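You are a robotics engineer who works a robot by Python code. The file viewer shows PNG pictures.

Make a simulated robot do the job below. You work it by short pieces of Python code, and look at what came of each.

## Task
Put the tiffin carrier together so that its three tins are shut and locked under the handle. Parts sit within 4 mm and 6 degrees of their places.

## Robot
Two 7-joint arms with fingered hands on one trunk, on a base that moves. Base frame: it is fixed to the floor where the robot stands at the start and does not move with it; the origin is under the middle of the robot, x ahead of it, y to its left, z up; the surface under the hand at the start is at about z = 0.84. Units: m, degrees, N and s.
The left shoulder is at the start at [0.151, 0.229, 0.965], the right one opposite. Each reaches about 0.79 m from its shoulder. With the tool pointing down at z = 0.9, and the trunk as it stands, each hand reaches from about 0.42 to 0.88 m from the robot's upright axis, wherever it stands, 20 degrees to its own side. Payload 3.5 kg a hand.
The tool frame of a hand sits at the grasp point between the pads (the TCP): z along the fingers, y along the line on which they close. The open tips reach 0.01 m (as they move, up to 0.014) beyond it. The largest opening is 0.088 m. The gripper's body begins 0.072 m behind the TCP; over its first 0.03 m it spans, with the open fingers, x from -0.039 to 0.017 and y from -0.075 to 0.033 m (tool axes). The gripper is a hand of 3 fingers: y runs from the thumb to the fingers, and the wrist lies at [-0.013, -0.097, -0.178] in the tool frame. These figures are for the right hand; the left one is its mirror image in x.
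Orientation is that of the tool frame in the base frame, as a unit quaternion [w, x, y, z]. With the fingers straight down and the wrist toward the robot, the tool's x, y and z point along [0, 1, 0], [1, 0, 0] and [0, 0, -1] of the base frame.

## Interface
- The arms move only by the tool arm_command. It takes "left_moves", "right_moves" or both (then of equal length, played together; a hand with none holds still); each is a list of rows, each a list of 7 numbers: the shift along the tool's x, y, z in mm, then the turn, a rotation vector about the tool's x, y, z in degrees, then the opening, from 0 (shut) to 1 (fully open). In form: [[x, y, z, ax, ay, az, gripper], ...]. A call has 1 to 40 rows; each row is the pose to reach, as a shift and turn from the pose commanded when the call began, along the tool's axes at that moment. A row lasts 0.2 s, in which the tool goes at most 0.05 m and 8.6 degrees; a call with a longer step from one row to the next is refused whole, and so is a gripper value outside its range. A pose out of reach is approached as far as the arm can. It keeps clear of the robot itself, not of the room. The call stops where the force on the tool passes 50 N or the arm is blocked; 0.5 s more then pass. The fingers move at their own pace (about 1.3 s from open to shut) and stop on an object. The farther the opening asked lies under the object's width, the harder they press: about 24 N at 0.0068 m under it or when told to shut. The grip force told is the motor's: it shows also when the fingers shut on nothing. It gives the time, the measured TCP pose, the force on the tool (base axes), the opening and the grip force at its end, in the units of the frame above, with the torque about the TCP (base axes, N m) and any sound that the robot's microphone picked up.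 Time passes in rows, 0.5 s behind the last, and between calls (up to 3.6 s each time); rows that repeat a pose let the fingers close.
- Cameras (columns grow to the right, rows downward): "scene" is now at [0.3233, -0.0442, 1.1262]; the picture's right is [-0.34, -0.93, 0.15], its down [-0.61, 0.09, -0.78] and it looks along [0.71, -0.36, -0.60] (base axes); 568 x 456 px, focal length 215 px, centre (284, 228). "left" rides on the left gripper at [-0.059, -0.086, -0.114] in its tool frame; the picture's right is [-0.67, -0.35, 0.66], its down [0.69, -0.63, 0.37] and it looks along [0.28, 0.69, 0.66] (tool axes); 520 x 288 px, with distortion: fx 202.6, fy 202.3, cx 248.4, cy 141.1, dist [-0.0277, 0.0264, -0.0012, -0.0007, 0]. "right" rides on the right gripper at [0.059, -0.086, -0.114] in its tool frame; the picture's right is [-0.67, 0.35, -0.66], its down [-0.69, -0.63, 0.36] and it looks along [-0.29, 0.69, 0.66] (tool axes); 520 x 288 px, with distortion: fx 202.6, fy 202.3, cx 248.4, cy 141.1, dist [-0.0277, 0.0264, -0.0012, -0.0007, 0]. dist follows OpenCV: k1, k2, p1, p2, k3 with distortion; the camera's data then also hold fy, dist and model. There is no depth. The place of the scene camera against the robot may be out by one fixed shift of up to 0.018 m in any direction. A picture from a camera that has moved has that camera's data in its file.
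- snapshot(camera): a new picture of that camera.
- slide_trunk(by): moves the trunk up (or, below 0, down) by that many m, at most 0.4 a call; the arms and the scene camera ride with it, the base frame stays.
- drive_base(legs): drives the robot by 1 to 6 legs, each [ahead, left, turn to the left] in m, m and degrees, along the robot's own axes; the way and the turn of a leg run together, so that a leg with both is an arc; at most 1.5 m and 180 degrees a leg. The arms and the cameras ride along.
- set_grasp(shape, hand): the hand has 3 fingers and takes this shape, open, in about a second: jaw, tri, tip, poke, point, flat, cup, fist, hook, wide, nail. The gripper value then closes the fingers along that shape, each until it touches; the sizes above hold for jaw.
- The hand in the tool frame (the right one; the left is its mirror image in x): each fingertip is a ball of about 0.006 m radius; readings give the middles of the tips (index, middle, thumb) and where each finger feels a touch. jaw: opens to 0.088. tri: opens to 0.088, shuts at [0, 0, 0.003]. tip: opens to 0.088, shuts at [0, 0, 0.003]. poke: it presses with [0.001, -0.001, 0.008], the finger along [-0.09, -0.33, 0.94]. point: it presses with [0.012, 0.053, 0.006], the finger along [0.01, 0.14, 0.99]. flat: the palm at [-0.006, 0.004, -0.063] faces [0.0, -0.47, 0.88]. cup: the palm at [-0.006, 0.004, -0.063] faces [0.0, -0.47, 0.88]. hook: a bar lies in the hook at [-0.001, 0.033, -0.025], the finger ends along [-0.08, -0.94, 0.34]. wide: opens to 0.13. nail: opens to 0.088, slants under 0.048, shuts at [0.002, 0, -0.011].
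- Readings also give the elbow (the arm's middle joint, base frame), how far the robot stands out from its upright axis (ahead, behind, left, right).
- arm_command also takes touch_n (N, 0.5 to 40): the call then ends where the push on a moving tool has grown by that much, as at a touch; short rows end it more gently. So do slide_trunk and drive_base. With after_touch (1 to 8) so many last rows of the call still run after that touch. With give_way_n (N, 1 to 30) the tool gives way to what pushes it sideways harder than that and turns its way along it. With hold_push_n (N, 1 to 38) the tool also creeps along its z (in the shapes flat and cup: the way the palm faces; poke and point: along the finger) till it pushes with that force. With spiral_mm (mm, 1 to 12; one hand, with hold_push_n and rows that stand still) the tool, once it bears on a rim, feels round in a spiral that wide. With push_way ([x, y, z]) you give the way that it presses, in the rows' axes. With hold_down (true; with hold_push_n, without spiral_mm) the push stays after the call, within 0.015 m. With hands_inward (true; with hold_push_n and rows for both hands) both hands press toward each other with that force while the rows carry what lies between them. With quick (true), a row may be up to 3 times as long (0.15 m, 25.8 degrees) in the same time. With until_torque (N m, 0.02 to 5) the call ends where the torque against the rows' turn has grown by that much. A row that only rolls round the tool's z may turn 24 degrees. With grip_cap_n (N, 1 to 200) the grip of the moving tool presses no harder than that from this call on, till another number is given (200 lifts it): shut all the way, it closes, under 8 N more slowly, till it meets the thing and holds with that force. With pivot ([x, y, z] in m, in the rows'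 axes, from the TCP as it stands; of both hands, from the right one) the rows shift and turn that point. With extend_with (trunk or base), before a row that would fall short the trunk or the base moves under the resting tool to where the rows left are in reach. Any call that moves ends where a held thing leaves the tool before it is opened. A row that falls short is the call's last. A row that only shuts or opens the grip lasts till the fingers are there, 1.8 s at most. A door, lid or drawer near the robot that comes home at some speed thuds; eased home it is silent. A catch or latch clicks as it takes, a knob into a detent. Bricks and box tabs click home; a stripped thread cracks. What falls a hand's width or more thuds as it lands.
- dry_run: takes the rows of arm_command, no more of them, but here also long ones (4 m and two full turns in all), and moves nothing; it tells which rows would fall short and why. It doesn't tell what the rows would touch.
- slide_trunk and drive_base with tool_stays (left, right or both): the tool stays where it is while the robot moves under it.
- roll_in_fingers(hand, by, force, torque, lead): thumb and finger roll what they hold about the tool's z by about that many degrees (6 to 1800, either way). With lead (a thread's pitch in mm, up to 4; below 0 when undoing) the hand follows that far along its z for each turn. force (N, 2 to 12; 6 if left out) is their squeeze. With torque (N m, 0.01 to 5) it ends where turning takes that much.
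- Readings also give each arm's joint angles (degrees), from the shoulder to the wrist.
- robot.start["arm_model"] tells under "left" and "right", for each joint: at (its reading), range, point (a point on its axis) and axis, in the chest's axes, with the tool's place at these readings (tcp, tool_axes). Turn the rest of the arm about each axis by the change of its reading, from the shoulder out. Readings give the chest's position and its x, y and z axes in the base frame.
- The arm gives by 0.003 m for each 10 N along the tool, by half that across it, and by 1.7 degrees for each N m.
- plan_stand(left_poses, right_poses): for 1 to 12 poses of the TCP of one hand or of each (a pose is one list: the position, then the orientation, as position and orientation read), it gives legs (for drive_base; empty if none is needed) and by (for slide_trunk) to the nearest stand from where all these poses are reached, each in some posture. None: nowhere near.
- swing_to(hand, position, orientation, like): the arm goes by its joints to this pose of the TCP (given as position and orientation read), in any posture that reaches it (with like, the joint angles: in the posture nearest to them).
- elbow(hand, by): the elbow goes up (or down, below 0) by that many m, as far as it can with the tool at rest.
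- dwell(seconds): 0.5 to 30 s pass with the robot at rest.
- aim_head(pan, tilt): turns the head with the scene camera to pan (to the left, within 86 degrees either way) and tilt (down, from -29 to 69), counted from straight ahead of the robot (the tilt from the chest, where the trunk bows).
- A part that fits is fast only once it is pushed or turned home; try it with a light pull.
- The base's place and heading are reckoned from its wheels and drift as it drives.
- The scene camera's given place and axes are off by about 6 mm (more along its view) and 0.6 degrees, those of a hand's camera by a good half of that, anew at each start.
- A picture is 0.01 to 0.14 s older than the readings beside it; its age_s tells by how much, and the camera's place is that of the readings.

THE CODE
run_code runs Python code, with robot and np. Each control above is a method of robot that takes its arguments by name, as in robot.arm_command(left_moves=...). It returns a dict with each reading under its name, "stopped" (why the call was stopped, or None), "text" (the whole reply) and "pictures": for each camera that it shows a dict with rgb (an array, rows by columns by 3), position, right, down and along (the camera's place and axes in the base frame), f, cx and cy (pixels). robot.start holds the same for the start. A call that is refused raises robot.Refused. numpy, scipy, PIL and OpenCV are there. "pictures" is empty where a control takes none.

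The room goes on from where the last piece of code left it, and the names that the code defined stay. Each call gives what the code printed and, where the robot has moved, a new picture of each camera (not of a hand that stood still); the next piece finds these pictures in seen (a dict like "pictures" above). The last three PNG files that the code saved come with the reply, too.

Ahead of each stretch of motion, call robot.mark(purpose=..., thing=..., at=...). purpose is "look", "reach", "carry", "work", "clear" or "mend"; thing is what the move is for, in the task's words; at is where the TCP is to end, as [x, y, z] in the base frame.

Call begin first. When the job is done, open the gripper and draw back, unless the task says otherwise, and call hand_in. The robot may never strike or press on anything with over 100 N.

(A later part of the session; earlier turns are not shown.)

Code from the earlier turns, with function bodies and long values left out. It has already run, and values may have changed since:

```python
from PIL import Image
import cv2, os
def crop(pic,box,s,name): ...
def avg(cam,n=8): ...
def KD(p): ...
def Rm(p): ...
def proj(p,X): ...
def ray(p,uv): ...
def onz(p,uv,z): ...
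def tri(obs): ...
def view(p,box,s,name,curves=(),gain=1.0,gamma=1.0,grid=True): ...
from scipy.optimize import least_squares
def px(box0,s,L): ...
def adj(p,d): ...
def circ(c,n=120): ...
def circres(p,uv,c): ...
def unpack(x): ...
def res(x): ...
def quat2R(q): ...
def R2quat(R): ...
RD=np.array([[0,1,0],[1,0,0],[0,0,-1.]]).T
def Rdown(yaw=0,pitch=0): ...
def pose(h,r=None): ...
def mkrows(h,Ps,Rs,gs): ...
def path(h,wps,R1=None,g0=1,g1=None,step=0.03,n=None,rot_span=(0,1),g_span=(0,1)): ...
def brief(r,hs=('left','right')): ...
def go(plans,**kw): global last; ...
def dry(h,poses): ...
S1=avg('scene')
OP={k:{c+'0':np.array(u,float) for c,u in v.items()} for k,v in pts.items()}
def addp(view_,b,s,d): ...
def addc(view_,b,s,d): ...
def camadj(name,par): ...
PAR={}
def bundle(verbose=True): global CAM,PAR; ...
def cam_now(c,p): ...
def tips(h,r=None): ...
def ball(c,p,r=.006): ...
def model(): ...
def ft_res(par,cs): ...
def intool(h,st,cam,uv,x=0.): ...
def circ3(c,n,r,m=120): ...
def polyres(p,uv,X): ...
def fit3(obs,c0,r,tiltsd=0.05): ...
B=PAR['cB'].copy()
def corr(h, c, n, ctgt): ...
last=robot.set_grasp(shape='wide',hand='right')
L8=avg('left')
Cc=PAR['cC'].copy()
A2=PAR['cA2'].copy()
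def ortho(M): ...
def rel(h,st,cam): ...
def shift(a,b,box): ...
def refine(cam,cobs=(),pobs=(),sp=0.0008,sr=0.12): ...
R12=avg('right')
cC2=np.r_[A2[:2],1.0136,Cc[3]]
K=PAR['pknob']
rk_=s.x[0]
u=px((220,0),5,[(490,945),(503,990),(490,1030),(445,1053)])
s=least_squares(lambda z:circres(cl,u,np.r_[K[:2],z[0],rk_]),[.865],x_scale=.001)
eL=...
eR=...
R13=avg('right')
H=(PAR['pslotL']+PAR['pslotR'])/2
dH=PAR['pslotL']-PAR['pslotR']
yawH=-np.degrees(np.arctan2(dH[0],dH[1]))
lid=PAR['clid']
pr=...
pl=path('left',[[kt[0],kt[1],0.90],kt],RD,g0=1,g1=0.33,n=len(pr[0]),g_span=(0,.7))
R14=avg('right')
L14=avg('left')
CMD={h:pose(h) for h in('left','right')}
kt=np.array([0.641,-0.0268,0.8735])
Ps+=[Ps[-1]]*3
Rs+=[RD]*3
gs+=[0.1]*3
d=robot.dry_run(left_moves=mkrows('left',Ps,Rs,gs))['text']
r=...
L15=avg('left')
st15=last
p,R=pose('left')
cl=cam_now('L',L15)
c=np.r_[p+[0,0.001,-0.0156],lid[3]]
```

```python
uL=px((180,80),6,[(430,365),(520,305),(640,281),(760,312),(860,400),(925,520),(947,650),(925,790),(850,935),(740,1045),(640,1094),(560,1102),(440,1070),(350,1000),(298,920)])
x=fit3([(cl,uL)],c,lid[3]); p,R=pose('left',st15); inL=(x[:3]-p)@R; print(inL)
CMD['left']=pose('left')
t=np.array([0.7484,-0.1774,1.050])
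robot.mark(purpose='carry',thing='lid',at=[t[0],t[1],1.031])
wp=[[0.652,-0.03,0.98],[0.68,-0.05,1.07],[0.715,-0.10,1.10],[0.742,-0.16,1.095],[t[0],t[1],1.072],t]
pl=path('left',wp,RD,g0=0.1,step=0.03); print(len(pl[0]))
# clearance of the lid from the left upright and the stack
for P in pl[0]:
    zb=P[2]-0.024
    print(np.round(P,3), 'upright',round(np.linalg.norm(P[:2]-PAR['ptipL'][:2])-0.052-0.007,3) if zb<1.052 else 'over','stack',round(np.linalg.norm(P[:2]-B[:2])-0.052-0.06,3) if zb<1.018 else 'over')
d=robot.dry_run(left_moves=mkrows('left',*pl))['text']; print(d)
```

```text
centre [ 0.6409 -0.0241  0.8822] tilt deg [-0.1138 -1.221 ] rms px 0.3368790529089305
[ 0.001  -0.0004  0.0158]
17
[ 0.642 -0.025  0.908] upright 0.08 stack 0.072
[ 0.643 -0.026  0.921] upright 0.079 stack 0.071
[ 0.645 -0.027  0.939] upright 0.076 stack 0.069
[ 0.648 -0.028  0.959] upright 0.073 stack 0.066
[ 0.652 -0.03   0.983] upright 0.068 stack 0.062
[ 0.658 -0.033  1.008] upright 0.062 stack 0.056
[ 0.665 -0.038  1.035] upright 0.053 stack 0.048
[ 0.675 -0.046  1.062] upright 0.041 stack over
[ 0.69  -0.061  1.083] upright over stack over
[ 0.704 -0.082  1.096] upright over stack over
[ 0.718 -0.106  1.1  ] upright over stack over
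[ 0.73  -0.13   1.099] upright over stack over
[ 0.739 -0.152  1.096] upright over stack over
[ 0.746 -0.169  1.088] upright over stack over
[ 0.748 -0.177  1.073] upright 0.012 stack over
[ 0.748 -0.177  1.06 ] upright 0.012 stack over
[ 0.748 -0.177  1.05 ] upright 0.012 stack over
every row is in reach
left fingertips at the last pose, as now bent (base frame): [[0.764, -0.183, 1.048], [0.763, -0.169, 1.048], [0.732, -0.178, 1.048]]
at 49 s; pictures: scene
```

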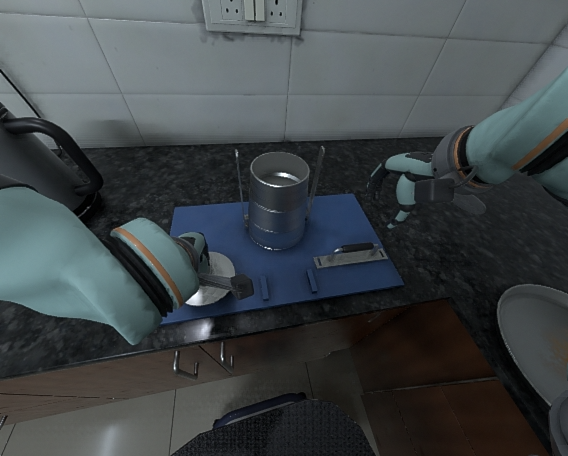

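```python
r=go({'left':pl})
S16=avg('scene');L16=avg('left');R16=avg('right');st16=last
p,R=pose('left'); c=np.r_[p+R@inL,lid[3]]; cC2=np.r_[0.7482,-0.1773,1.0136,Cc[3]]
cur=[circ(c),(circ(cC2),(0,255,0)),(circ(A2),(0,255,0)),np.array([PAR['ptipL'],PAR['ptipR']])]
view(cam_now('L',L16),(150,80,420,288),5,'a.png',cur,gamma=0.7)
view(cam_now('S',S16),(200,120,360,270),8,'b.png',cur,gamma=0.6)
view(cam_now('R',R16),(80,0,280,130),7,'c.png',cur,gamma=0.6)
```

```text
t 52.9 stopped: None
   left_position: [0.7476, -0.179, 1.0502]
   left_orientation: [0.002, 0.707, 0.707, 0.002]
   left_contact_force: [0.4, -0.1, 0.4]
   left_ft_torque: [0.01, -0.01, -0.01]
   left_finger_gap: 0.0191
   left_grasp_force: 14.2
   left_shape: wide
   left_fingertips: [[-0.0061, 0.0165, 0.0035], [0.0088, 0.0143, 0.0031], [0.0003, -0.0164, 0.002]]
   left_touch: [[-0.0046, 0.013, 0.0031], [0.007, 0.0106, 0.0026], [-0.0001, -0.0124, 0.0017]]
   left_joint angles: [141.1, 28.4, -92.5, 86.5, 118.0, -91.4, 115.8]
   left_elbow: [0.5776, 0.1161, 1.261]
   left joints allow a turn about the tool's z of: [140.0, -40.0]
   trunk travel left (down, up): [-0.146, 0.308]
   robot x, y, heading: [0.2309, -0.076, -0.0]
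   chest position: [0.2787, -0.0777, 1.0621]
   head pan, tilt: [-13.9, 36.1]
at 53 s; pictures: scene, left, a.png, b.png, c.png
```

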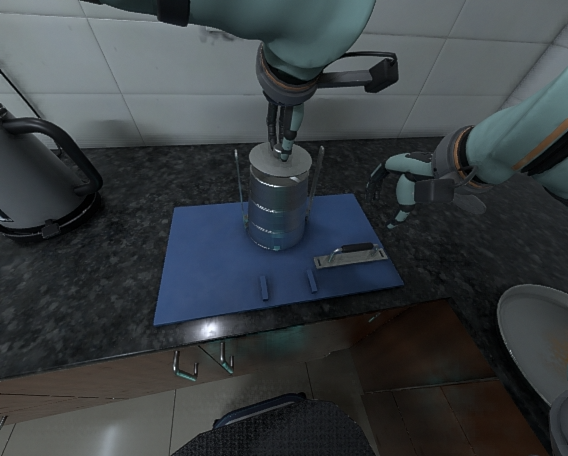

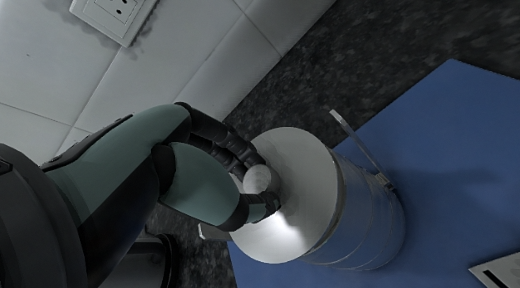

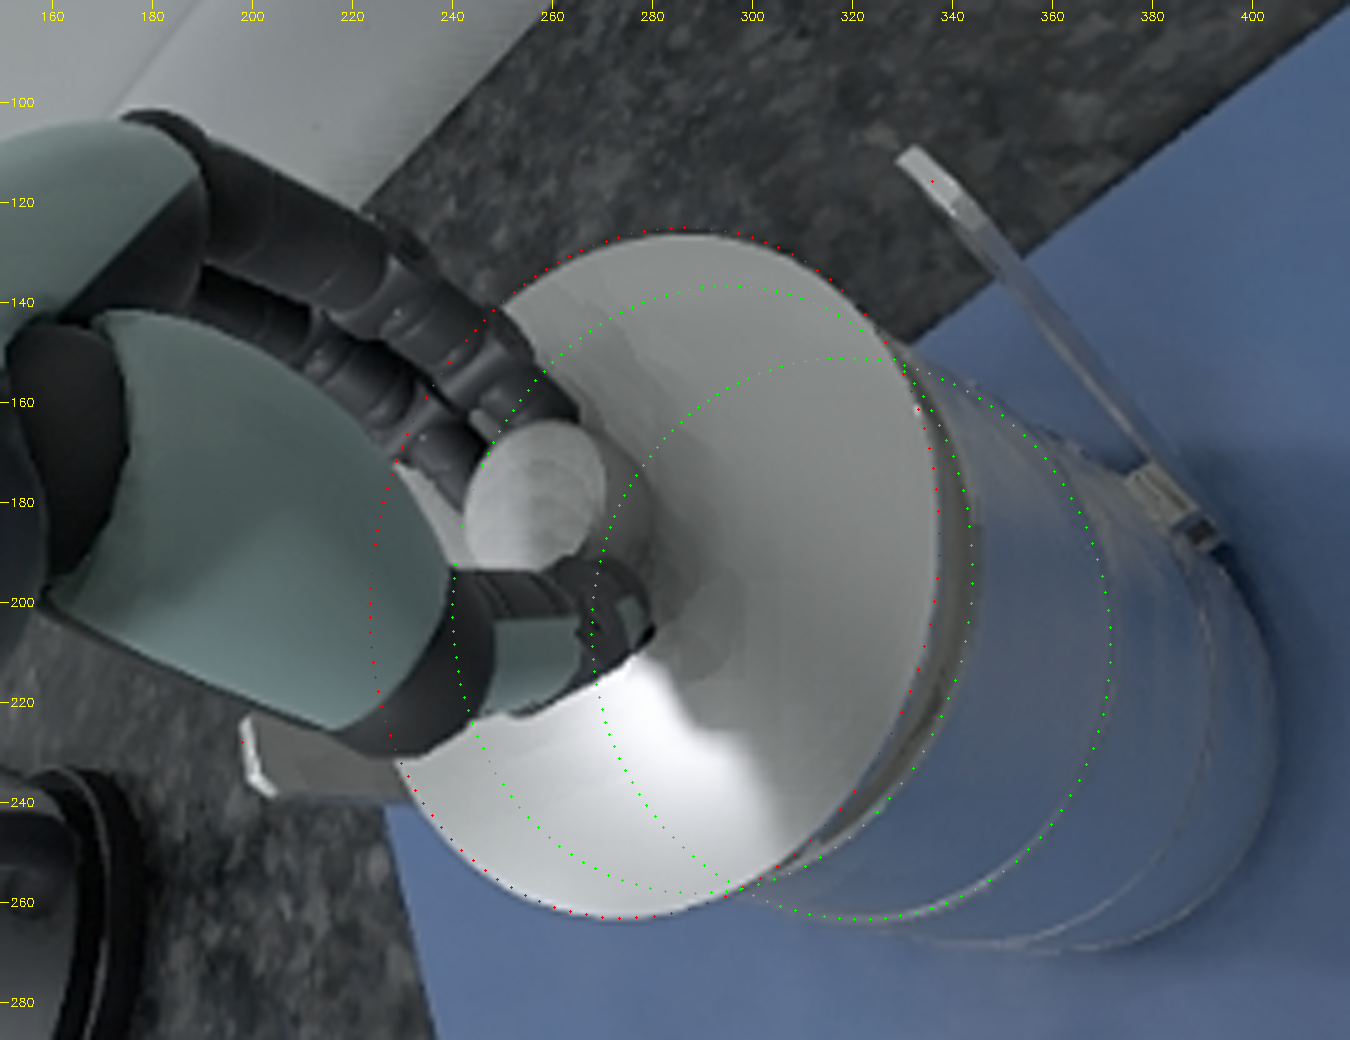

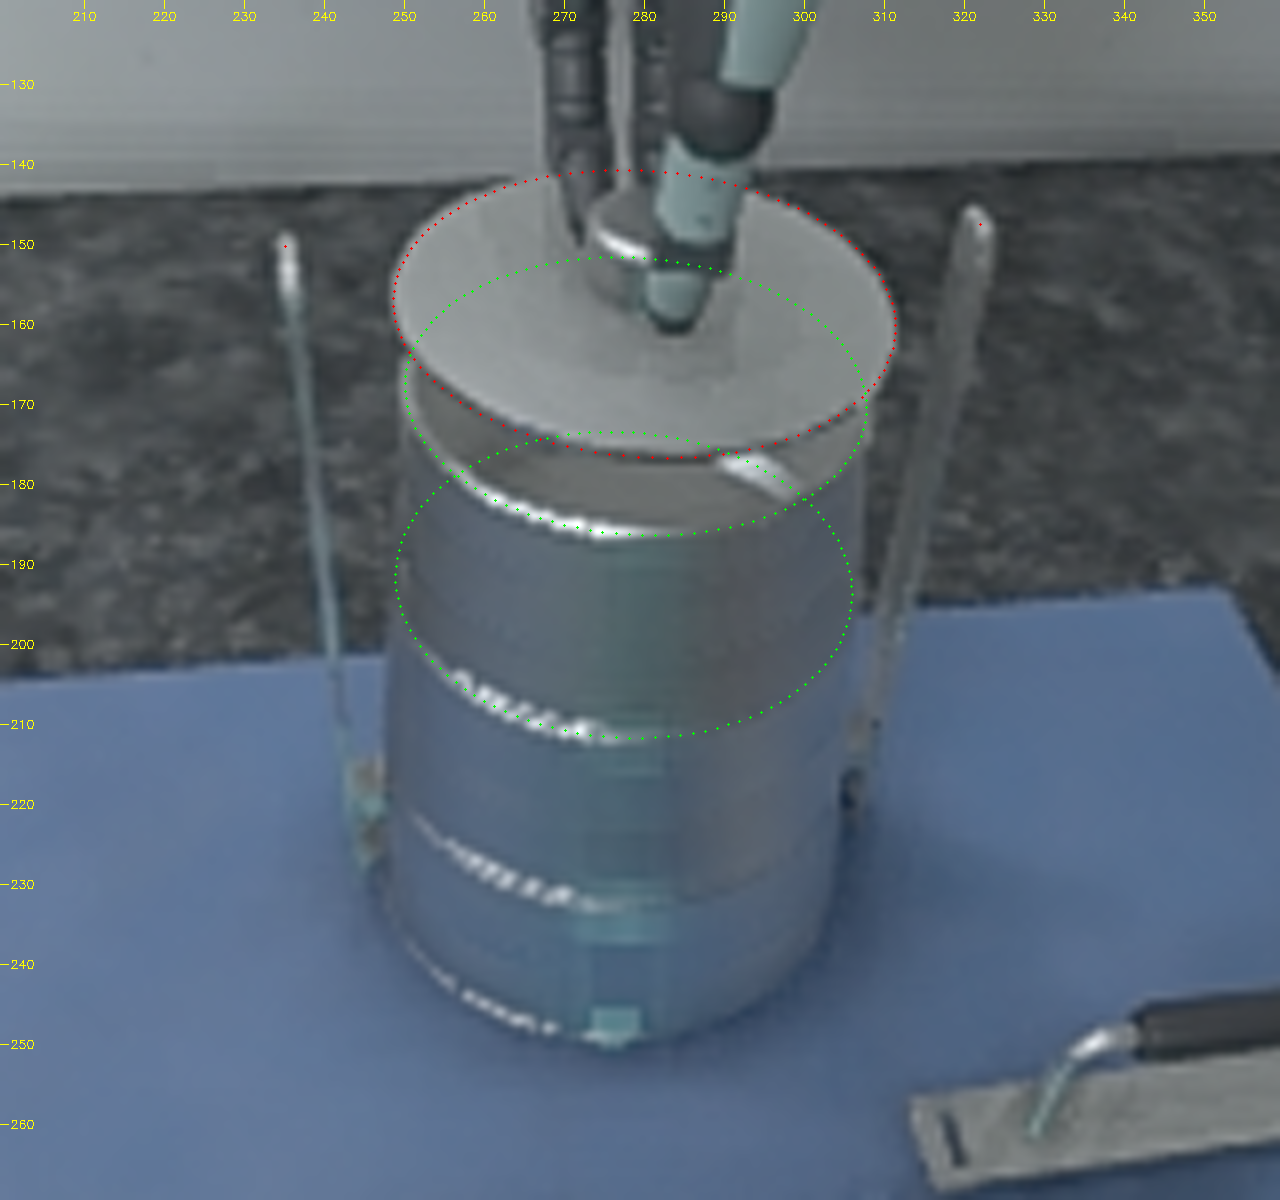

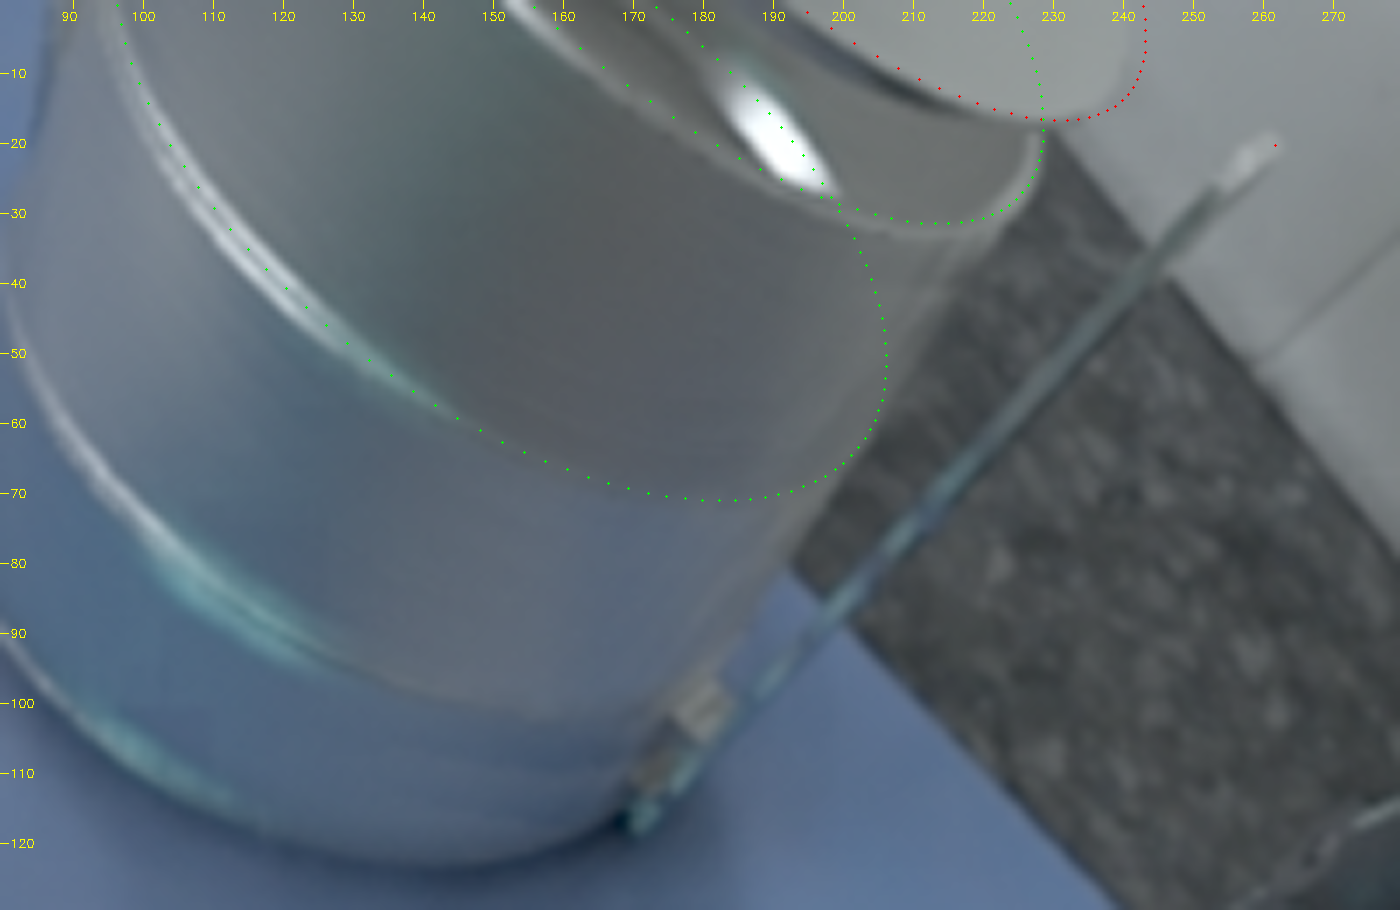

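```python
CMD['left']=pose('left'); p,R=CMD['left']
p1=p+[0.0008,0.0005,0]
zs=(0.005,0.009,0.013,0.016,0.019,0.022,0.025)
r=go({'left':([p1-[0,0,z] for z in zs],[R]*7,[0.1]*7)},touch_n=5)
S17=avg('scene');L17=avg('left');R17=avg('right');st17=last
c=np.r_[cC2[:2],1.0156,lid[3]]
cur=[circ(c),(circ(A2),(0,255,0)),np.array([PAR['ptipL'],PAR['ptipR']])]
view(cam_now('L',L17),(150,80,420,288),5,'a.png',cur,gamma=0.7)
view(cam_now('S',S17),(200,120,360,270),8,'b.png',cur,gamma=0.6)
view(cam_now('R',R17),(80,0,280,130),7,'c.png',cur,gamma=0.6)
```

```text
t 54.9 stopped: stopped in row 7 (left hand): the force on the tool changed by as much as was asked; the commanded pose now lies on the row's line, as far along as the tool got
   left_position: [0.7497, -0.179, 1.0306]
   left_orientation: [0.002, 0.707, 0.707, 0.002]
   left_contact_force: [0.8, -0.7, 0.0]
   left_ft_torque: [-0.01, 0.02, 0.02]
   left_finger_gap: 0.0189
   left_grasp_force: 14.5
   left_shape: wide
   left_fingertips: [[-0.0061, 0.0165, 0.0035], [0.0088, 0.0143, 0.0031], [-0.0003, -0.0157, 0.0022]]
   left_touch: [[-0.0045, 0.0128, 0.0031], [0.007, 0.0122, 0.0034], [0.0003, -0.0133, 0.0027]]
   left_joint angles: [139.6, 28.1, -93.4, 88.1, 115.4, -89.8, 117.2]
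   left_elbow: [0.5812, 0.1157, 1.2522]
   left joints allow a turn about the tool's z of: [140.0, -40.0]
   trunk travel left (down, up): [-0.145, 0.309]
   robot x, y, heading: [0.231, -0.076, -0.0]
   chest position: [0.2788, -0.0776, 1.0621]
   head pan, tilt: [-13.9, 36.1]
   stopped in row 7 (left hand): the force on the tool changed by as much as was asked; the commanded pose now lies on the row's line, as far along as the tool got
at 55 s; pictures: scene, left, a.png, b.png, c.png
```

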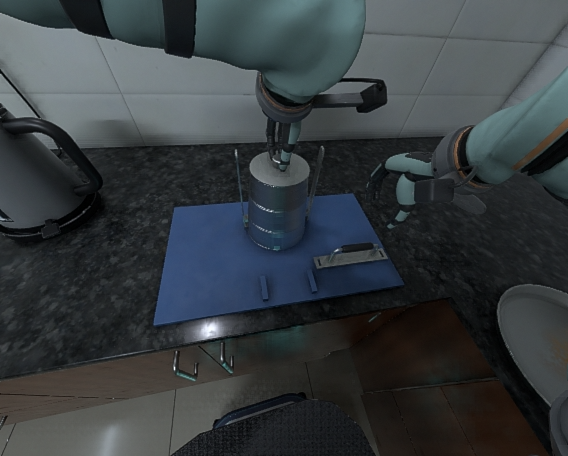

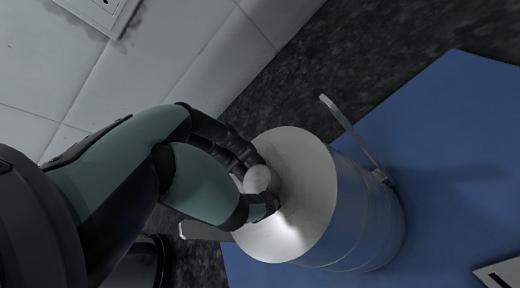

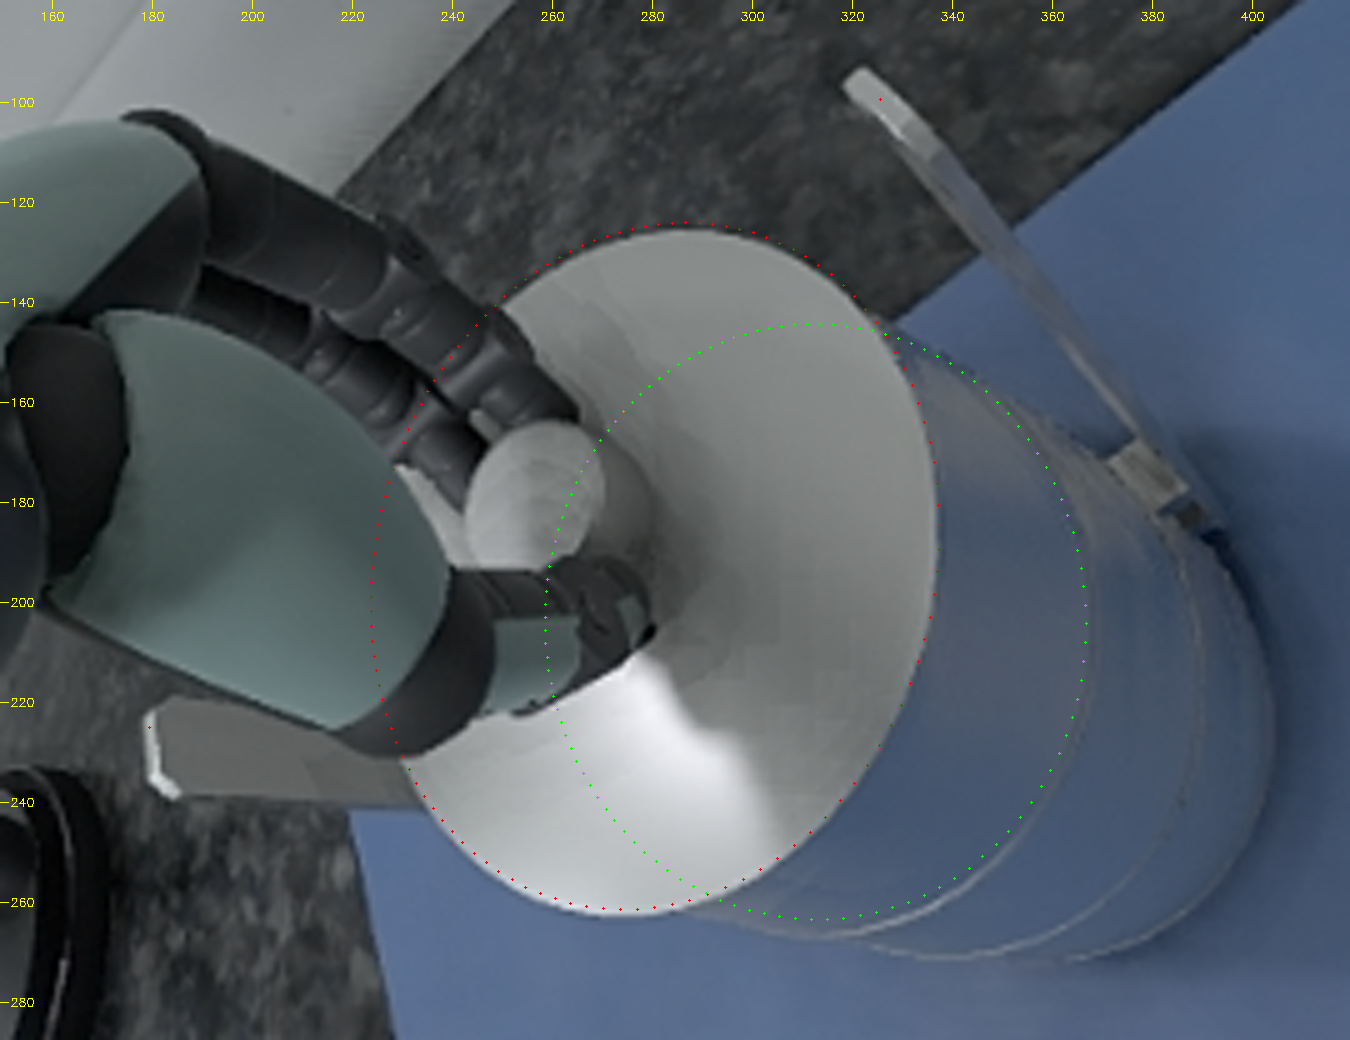

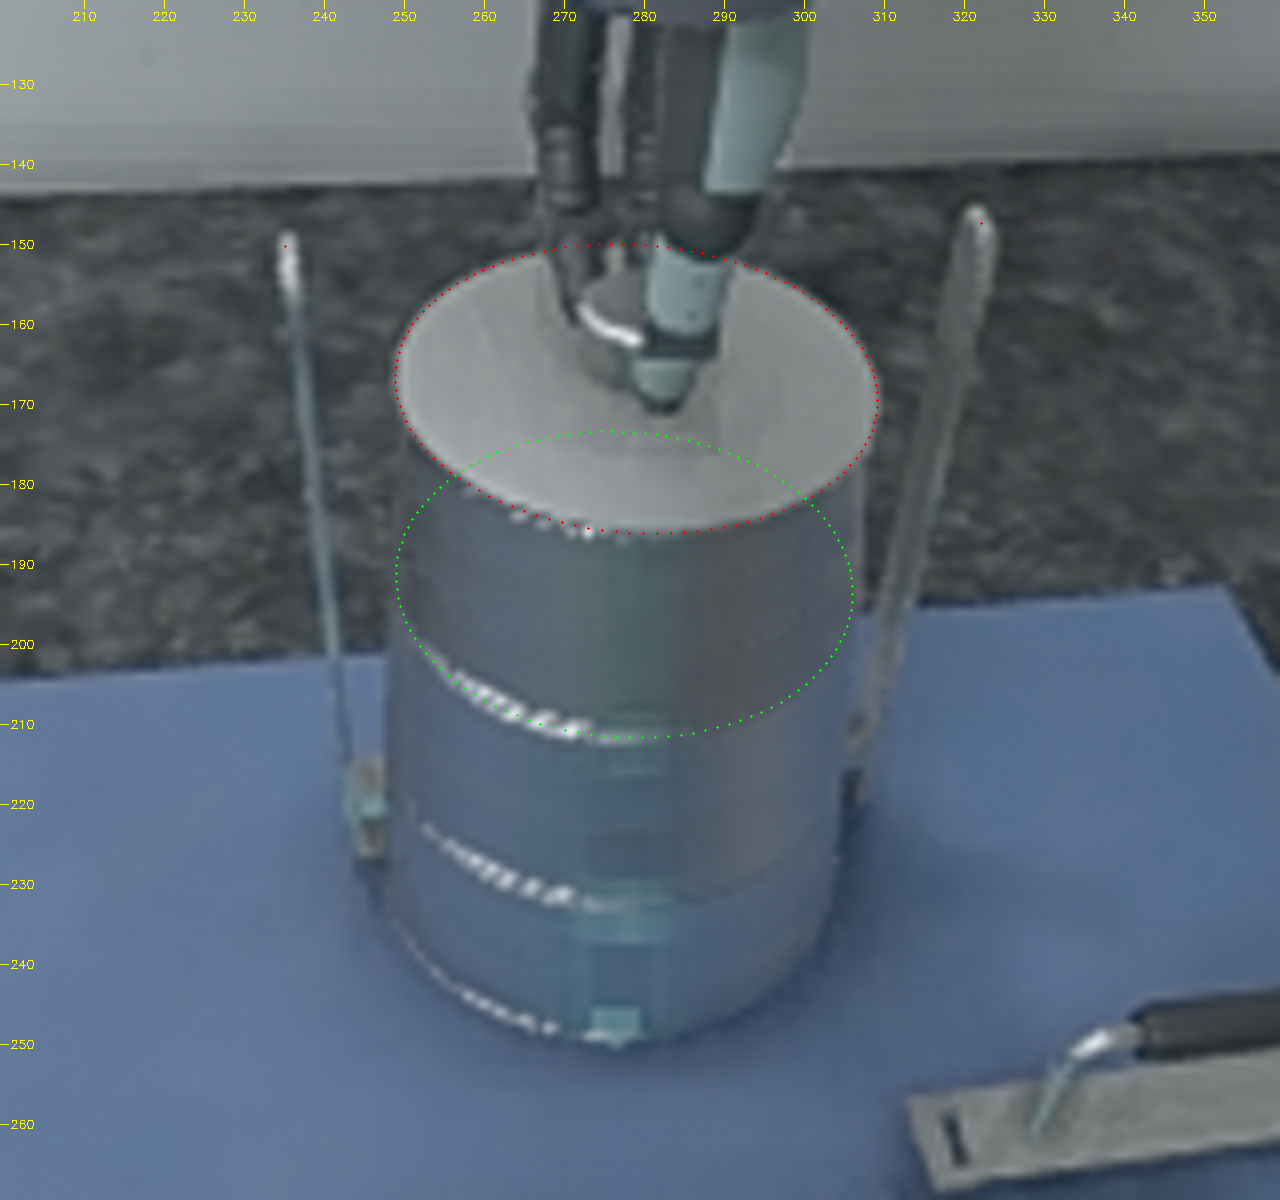

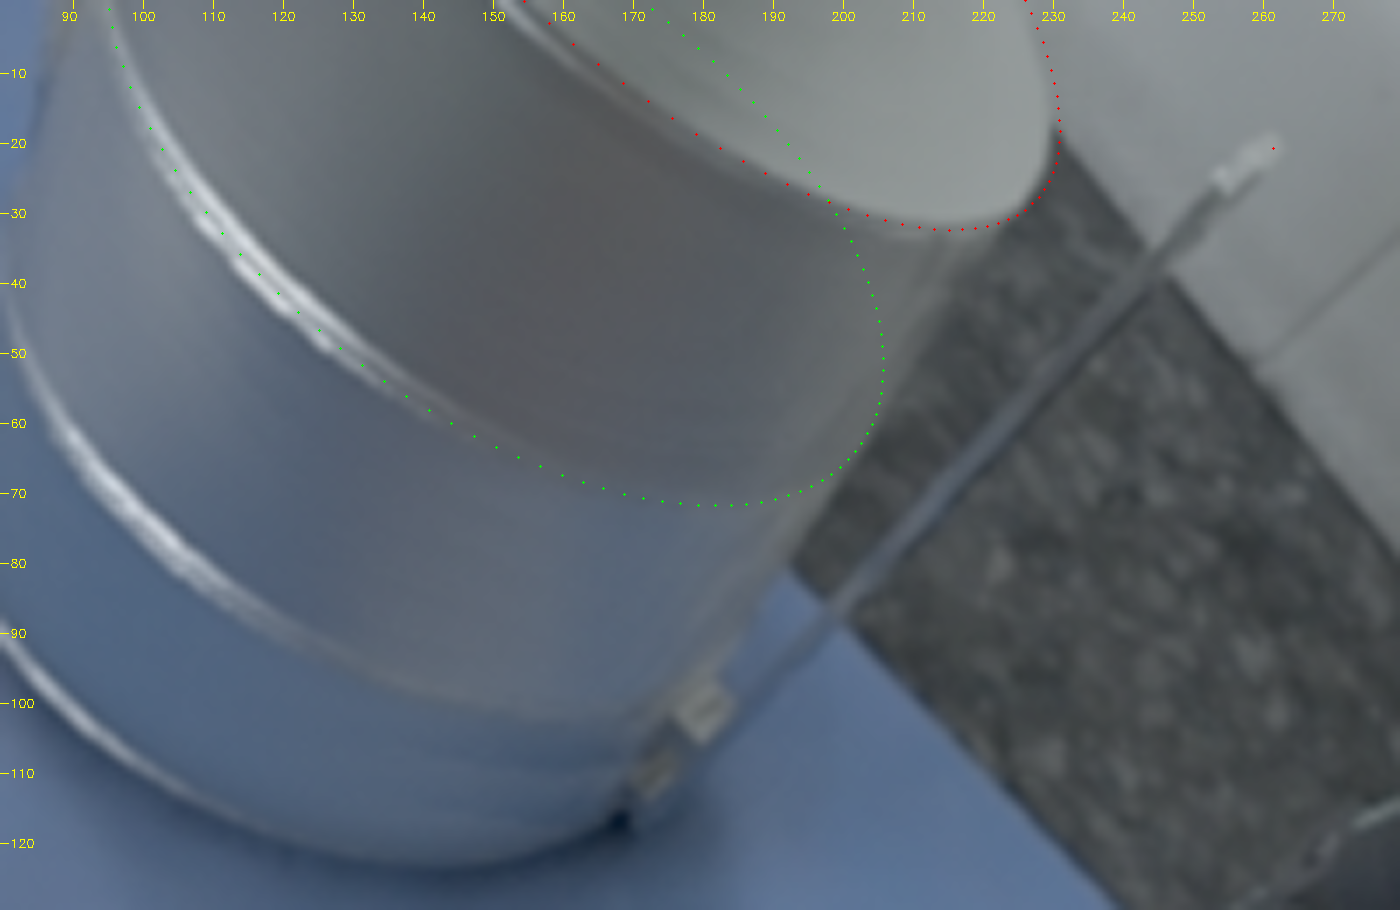

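```python
CMD={h:pose(h) for h in('left','right')}
Rh=Rdown(yawH)
dry('right',[([H[0],H[1],.95],Rh),([H[0],H[1],.895],Rh)])
dry('right',[([H[0]+.04,H[1],1.0],Rh),([H[0]+.04,H[1],.95],Rh),([H[0]+.04,H[1],.895],Rh),([H[0]+.04,H[1],1.0],Rh),([.7487+.04,-.177,1.12],Rh),([.7487+.04,-.177,1.06],Rh)])
dry('right',[([H[0]+.07,H[1],1.0],Rh),([H[0]+.07,H[1],.95],Rh),([H[0]+.07,H[1],.895],Rh),([H[0]+.07,H[1],1.0],Rh),([.7487+.07,-.177,1.12],Rh),([.7487+.07,-.177,1.06],Rh)])
qq=R2quat(Rh)
print(robot.plan_stand(right_poses=[[H[0],H[1],.95]+qq,[H[0],H[1],.895]+qq,[.7487,-.177,1.12]+qq,[.7487,-.177,1.06]+qq])['text'])
```

```text
right hand would fall short: row 1, 2 (row 1: joint 4 at its end (1 is at the shoulder); short by 0.051 m and 0.0 degrees; another posture of the arm reaches the last pose; with extend_with the robot looks for a place from which the rows are in reach)
right fingertips at the last pose, as now bent (base frame): [[0.665, -0.309, 0.893], [0.664, -0.323, 0.893], [0.606, -0.31, 0.894]]
right hand would fall short: row 5, 6 (row 5: the arm would meet the other arm; short by 0.139 m and 0.0 degrees; the last pose is in reach with the trunk moved by -0.05 m; with extend_with the robot looks for a place from which the rows are in reach)
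right fingertips at the last pose, as now bent (base frame): [[0.818, -0.173, 1.058], [0.817, -0.187, 1.058], [0.759, -0.174, 1.059]]
right hand would fall short: row 5, 6 (row 5: the arm would meet the other arm; short by 0.149 m and 0.0 degrees; the last pose is in reach with the trunk moved by -0.05 m; with extend_with the robot looks for a place from which the rows are in reach)
right fingertips at the last pose, as now bent (base frame): [[0.848, -0.173, 1.059], [0.847, -0.187, 1.059], [0.789, -0.174, 1.06]]
legs: [[-0.075, 0.075, 0.0]]
by: 0.0
at 55 s; pictures: scene
```

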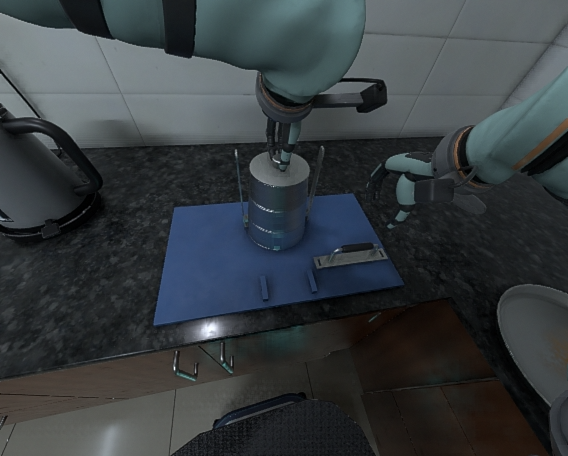

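```python
p,R=pose('left'); CMD['left']=(p,R)
robot.mark(purpose='clear',thing='lid',at=[0.76,0.03,1.085])
pl=path('left',[[p[0],p[1],1.062],[p[0]+.001,p[1]+0.02,1.088],[0.755,-0.08,1.095],[0.76,0.03,1.085]],Rdown(-45),g0=0.36,g1=0.5,step=0.035,rot_span=(.25,1))
pl=([p]+pl[0],[R]+pl[1],[0.36]+pl[2])
d=robot.dry_run(left_moves=mkrows('left',*pl))['text']; print(d)
if d.startswith('every'):
    r=go({'left':pl})
    S18=avg('scene');L18=avg('left');R18=avg('right');st18=last
    robot.mark(purpose='reach',thing='handle',at=[H[0],H[1],0.897])
    r=robot.drive_base(legs=[[-0.06,0,0]],tool_stays='right'); last=r; brief(r)
    CMD={h:pose(h) for h in('left','right')}
    S19=avg('scene');L19=avg('left');R19=avg('right');st19=last
    c=np.r_[cC2[:2],1.0156,lid[3]]
    cur=[circ(c),(circ(A2),(0,255,0)),np.array([PAR['p'+k] for k in OP])]
    view(cam_now('L',L19),(220,0,460,200),6,'a.png',cur,gamma=0.7)
    view(cam_now('R',R19),(60,0,300,260),5,'b.png',cur,gamma=0.7)
```

```text
every row is in reach
left fingertips at the last pose, as now bent (base frame): [[0.765, 0.016, 1.081], [0.775, 0.027, 1.081], [0.746, 0.042, 1.082]]
t 59.2 stopped: None
   left_position: [0.7584, 0.0326, 1.0835]
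   left_orientation: [0.001, 0.924, 0.383, 0.001]
   left_contact_force: [0.0, -0.6, 0.6]
   left_ft_torque: [0.01, 0.04, -0.01]
   left_finger_gap: 0.0656
   left_grasp_force: 0.1
   left_shape: wide
   left_fingertips: [[-0.005, 0.0379, 0.0044], [0.0102, 0.0377, 0.0031], [0.0003, -0.0392, 0.0029]]
   left_joint angles: [116.2, 71.2, -68.6, 104.7, 125.7, -80.2, 42.3]
   left_elbow: [0.5451, 0.3443, 1.1862]
   left joints allow a turn about the tool's z of: [60.0, -120.0]
   trunk travel left (down, up): [-0.145, 0.309]
   robot x, y, heading: [0.2309, -0.076, -0.0]
   chest position: [0.2799, -0.0779, 1.061]
   head pan, tilt: [-13.9, 36.1]
t 60.9 stopped: None
   left_position: [0.6957, 0.0315, 1.0842]
   left_orientation: [0.001, 0.923, 0.384, 0.002]
   left_contact_force: [-0.9, 0.4, -0.2]
   left_ft_torque: [0.01, -0.05, -0.01]
   left_finger_gap: 0.0656
   left_grasp_force: 0.0
   left_shape: wide
   left_fingertips: [[-0.005, 0.0379, 0.0044], [0.0102, 0.0377, 0.0031], [0.0003, -0.0392, 0.0029]]
   left_joint angles: [116.4, 71.1, -68.6, 104.5, 125.8, -80.4, 42.4]
   left_elbow: [0.4862, 0.3434, 1.1871]
   right_position: [0.6344, -0.3131, 1.0041]
   right_orientation: [0.0, 0.725, 0.689, -0.001]
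   right_contact_force: [-0.3, 0.5, -0.8]
   right_ft_torque: [0.03, -0.01, 0.02]
   right_finger_gap: 0.0468
   right_grasp_force: 0.0
   right_shape: wide
   right_fingertips: [[0.0045, 0.0288, 0.0028], [-0.0092, 0.0296, 0.0029], [0.0003, -0.0298, 0.0021]]
   right_joint angles: [65.0, 67.2, -12.4, 132.8, 126.1, -145.1, 121.2]
   right_elbow: [0.4634, -0.5456, 1.0206]
   trunk travel left (down, up): [-0.144, 0.31]
   robot x, y, heading: [0.1694, -0.079, 0.3]
   chest position: [0.2175, -0.0771, 1.0605]
   head pan, tilt: [-13.9, 36.1]
at 61 s; pictures: scene, left, a.png, b.png
```

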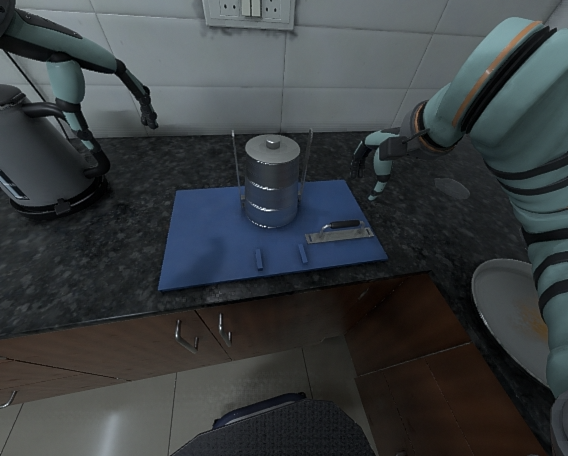

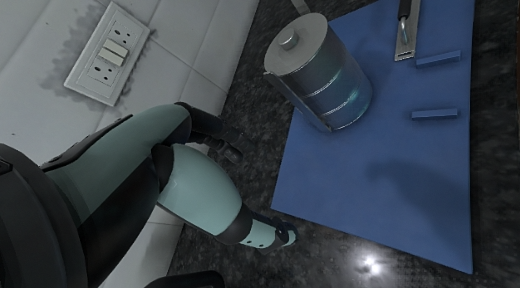

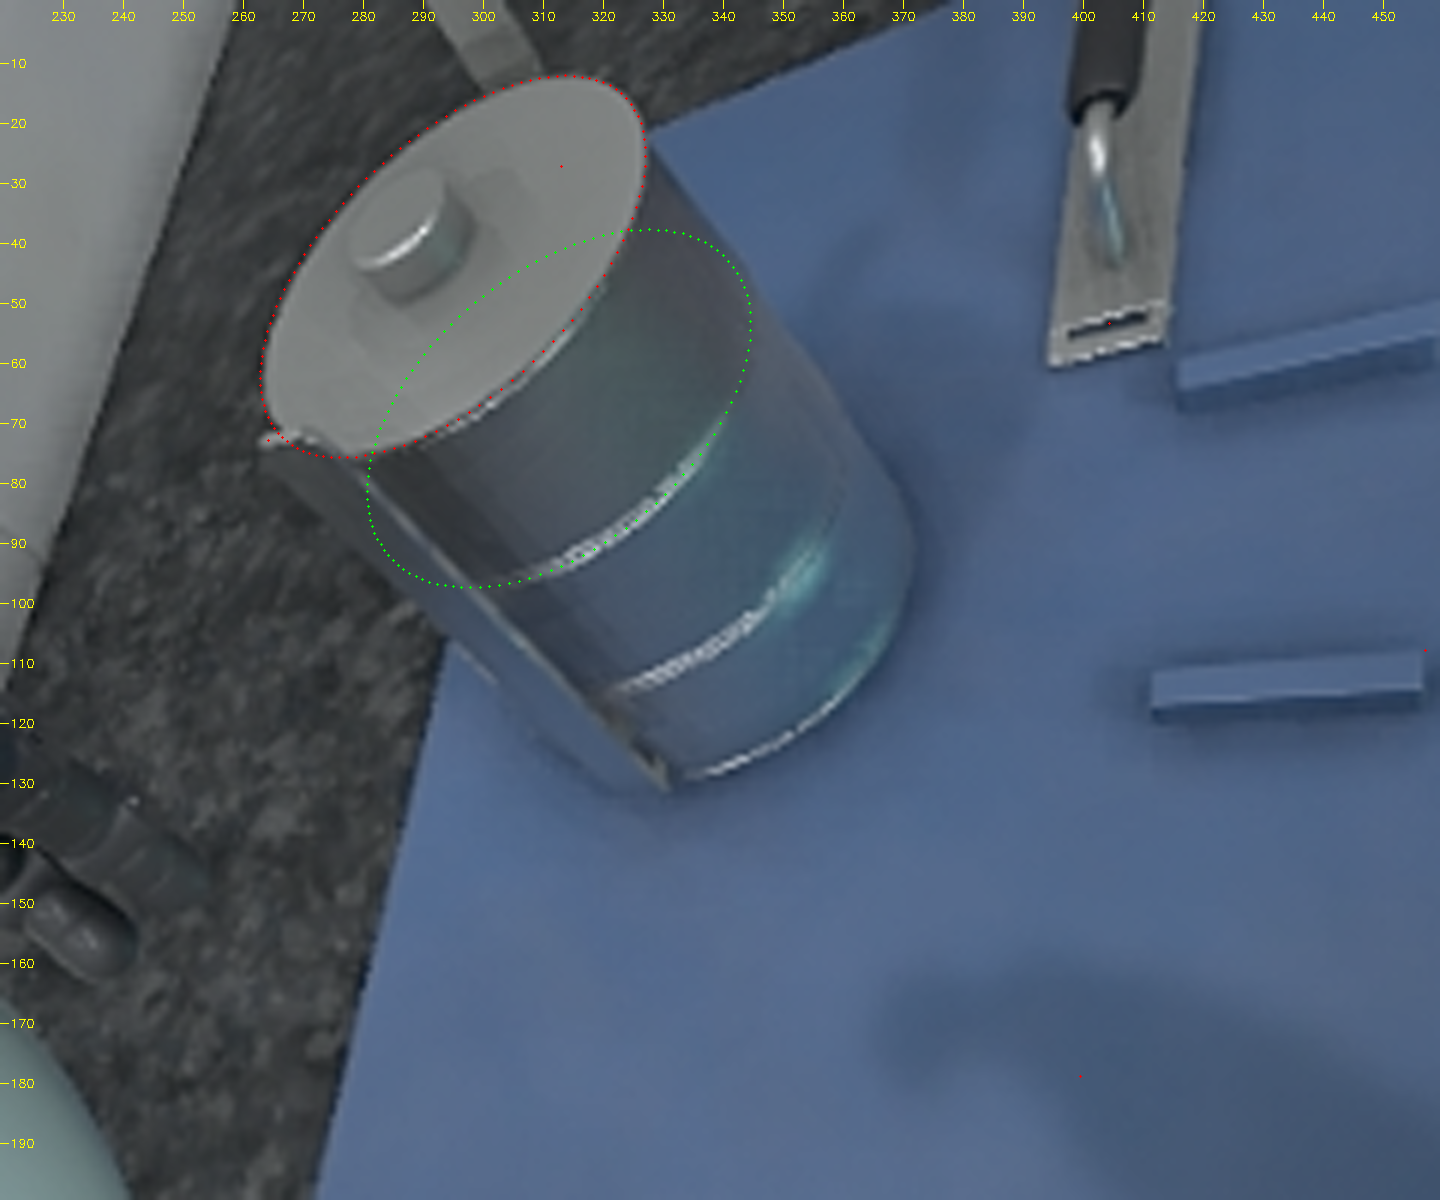

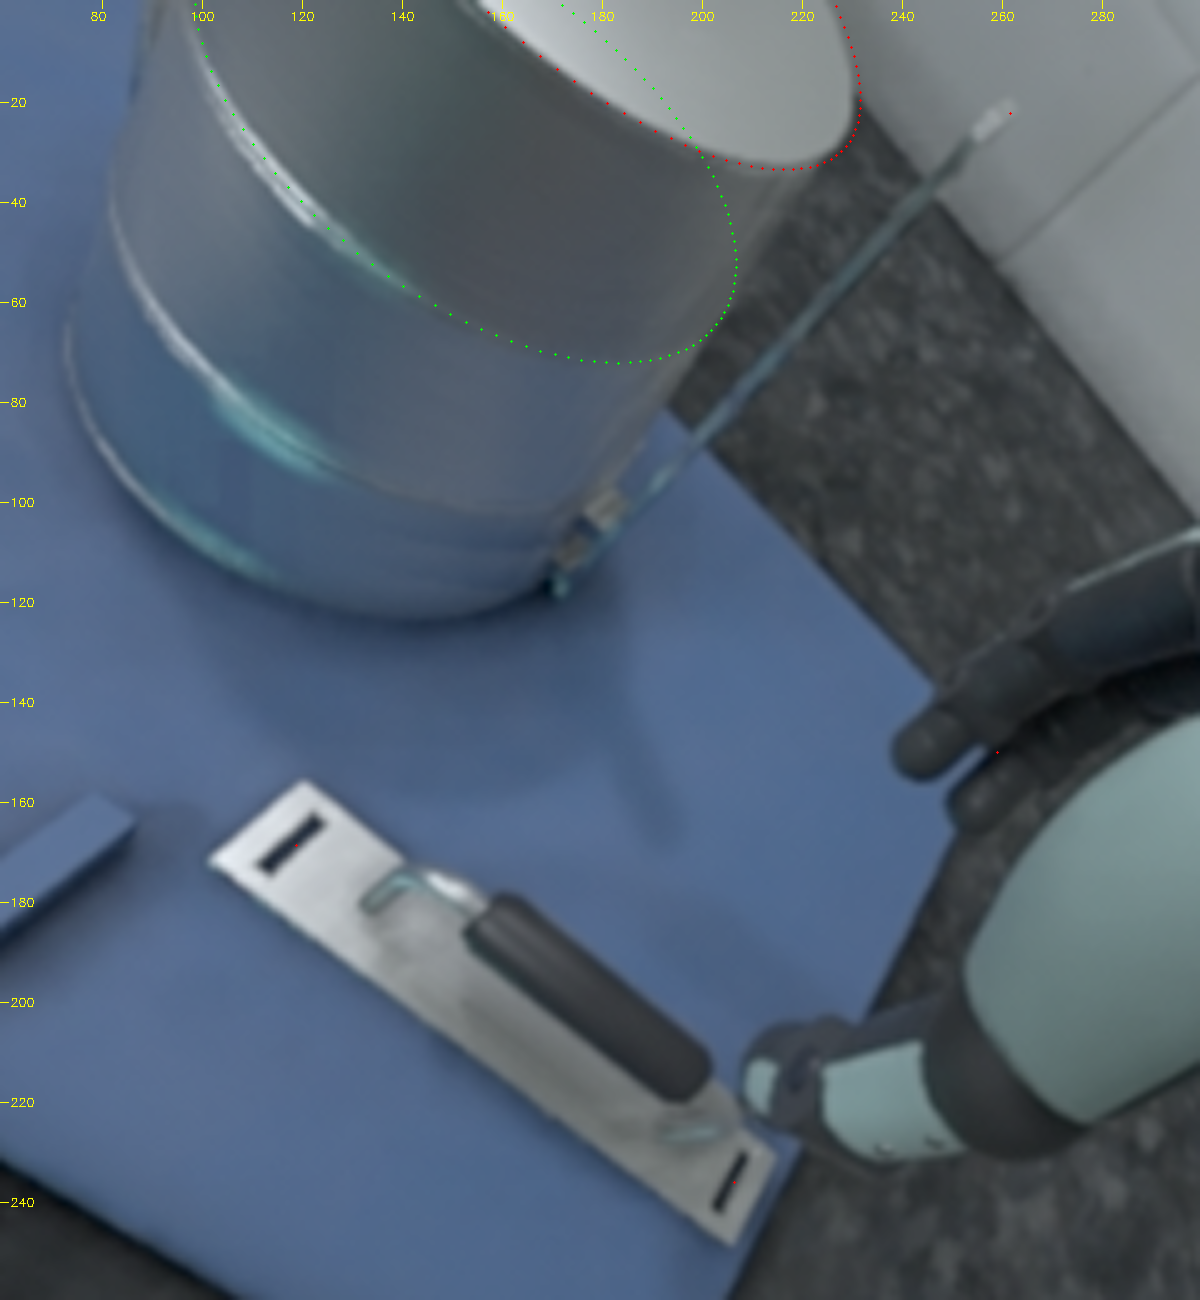

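```python
def tile(items,name,s=16,gamma=0.7,cols=3):
    ims=[]
    for it in items:
        p,box=it[:2]; view(p,box,s,'t.png',it[2] if len(it)>2 else (),gamma=gamma); ims.append(Image.open('t.png').copy())
    w=max(i.width for i in ims);h=max(i.height for i in ims)
    W=Image.new('RGB',(w*min(cols,len(ims)),h*((len(ims)+cols-1)//cols)))
    for k,i in enumerate(ims): W.paste(i,((k%cols)*w,(k//cols)*h))
    os.remove('t.png'); W.save(name)
tile([(R14,(98,150,130,182)),(R14,(190,222,222,254)),(L19,(388,36,420,68)),(L17,(170,212,202,244)),(L17,(313,87,345,119)),(L8,(287,44,319,76)),(R12,(186,66,218,98)),(R12,(318,220,350,252)),(L16,(322,102,354,134))],'a.png')
print(onz(cam_now('S',S1),[(497,270),(483,303),(500,295)],0.95))
```

```text
[[ 0.4318 -0.7881  0.95  ]
 [ 0.3671 -0.5988  0.95  ]
 [ 0.3699 -0.6722  0.95  ]]
at 61 s; pictures: a.png
```

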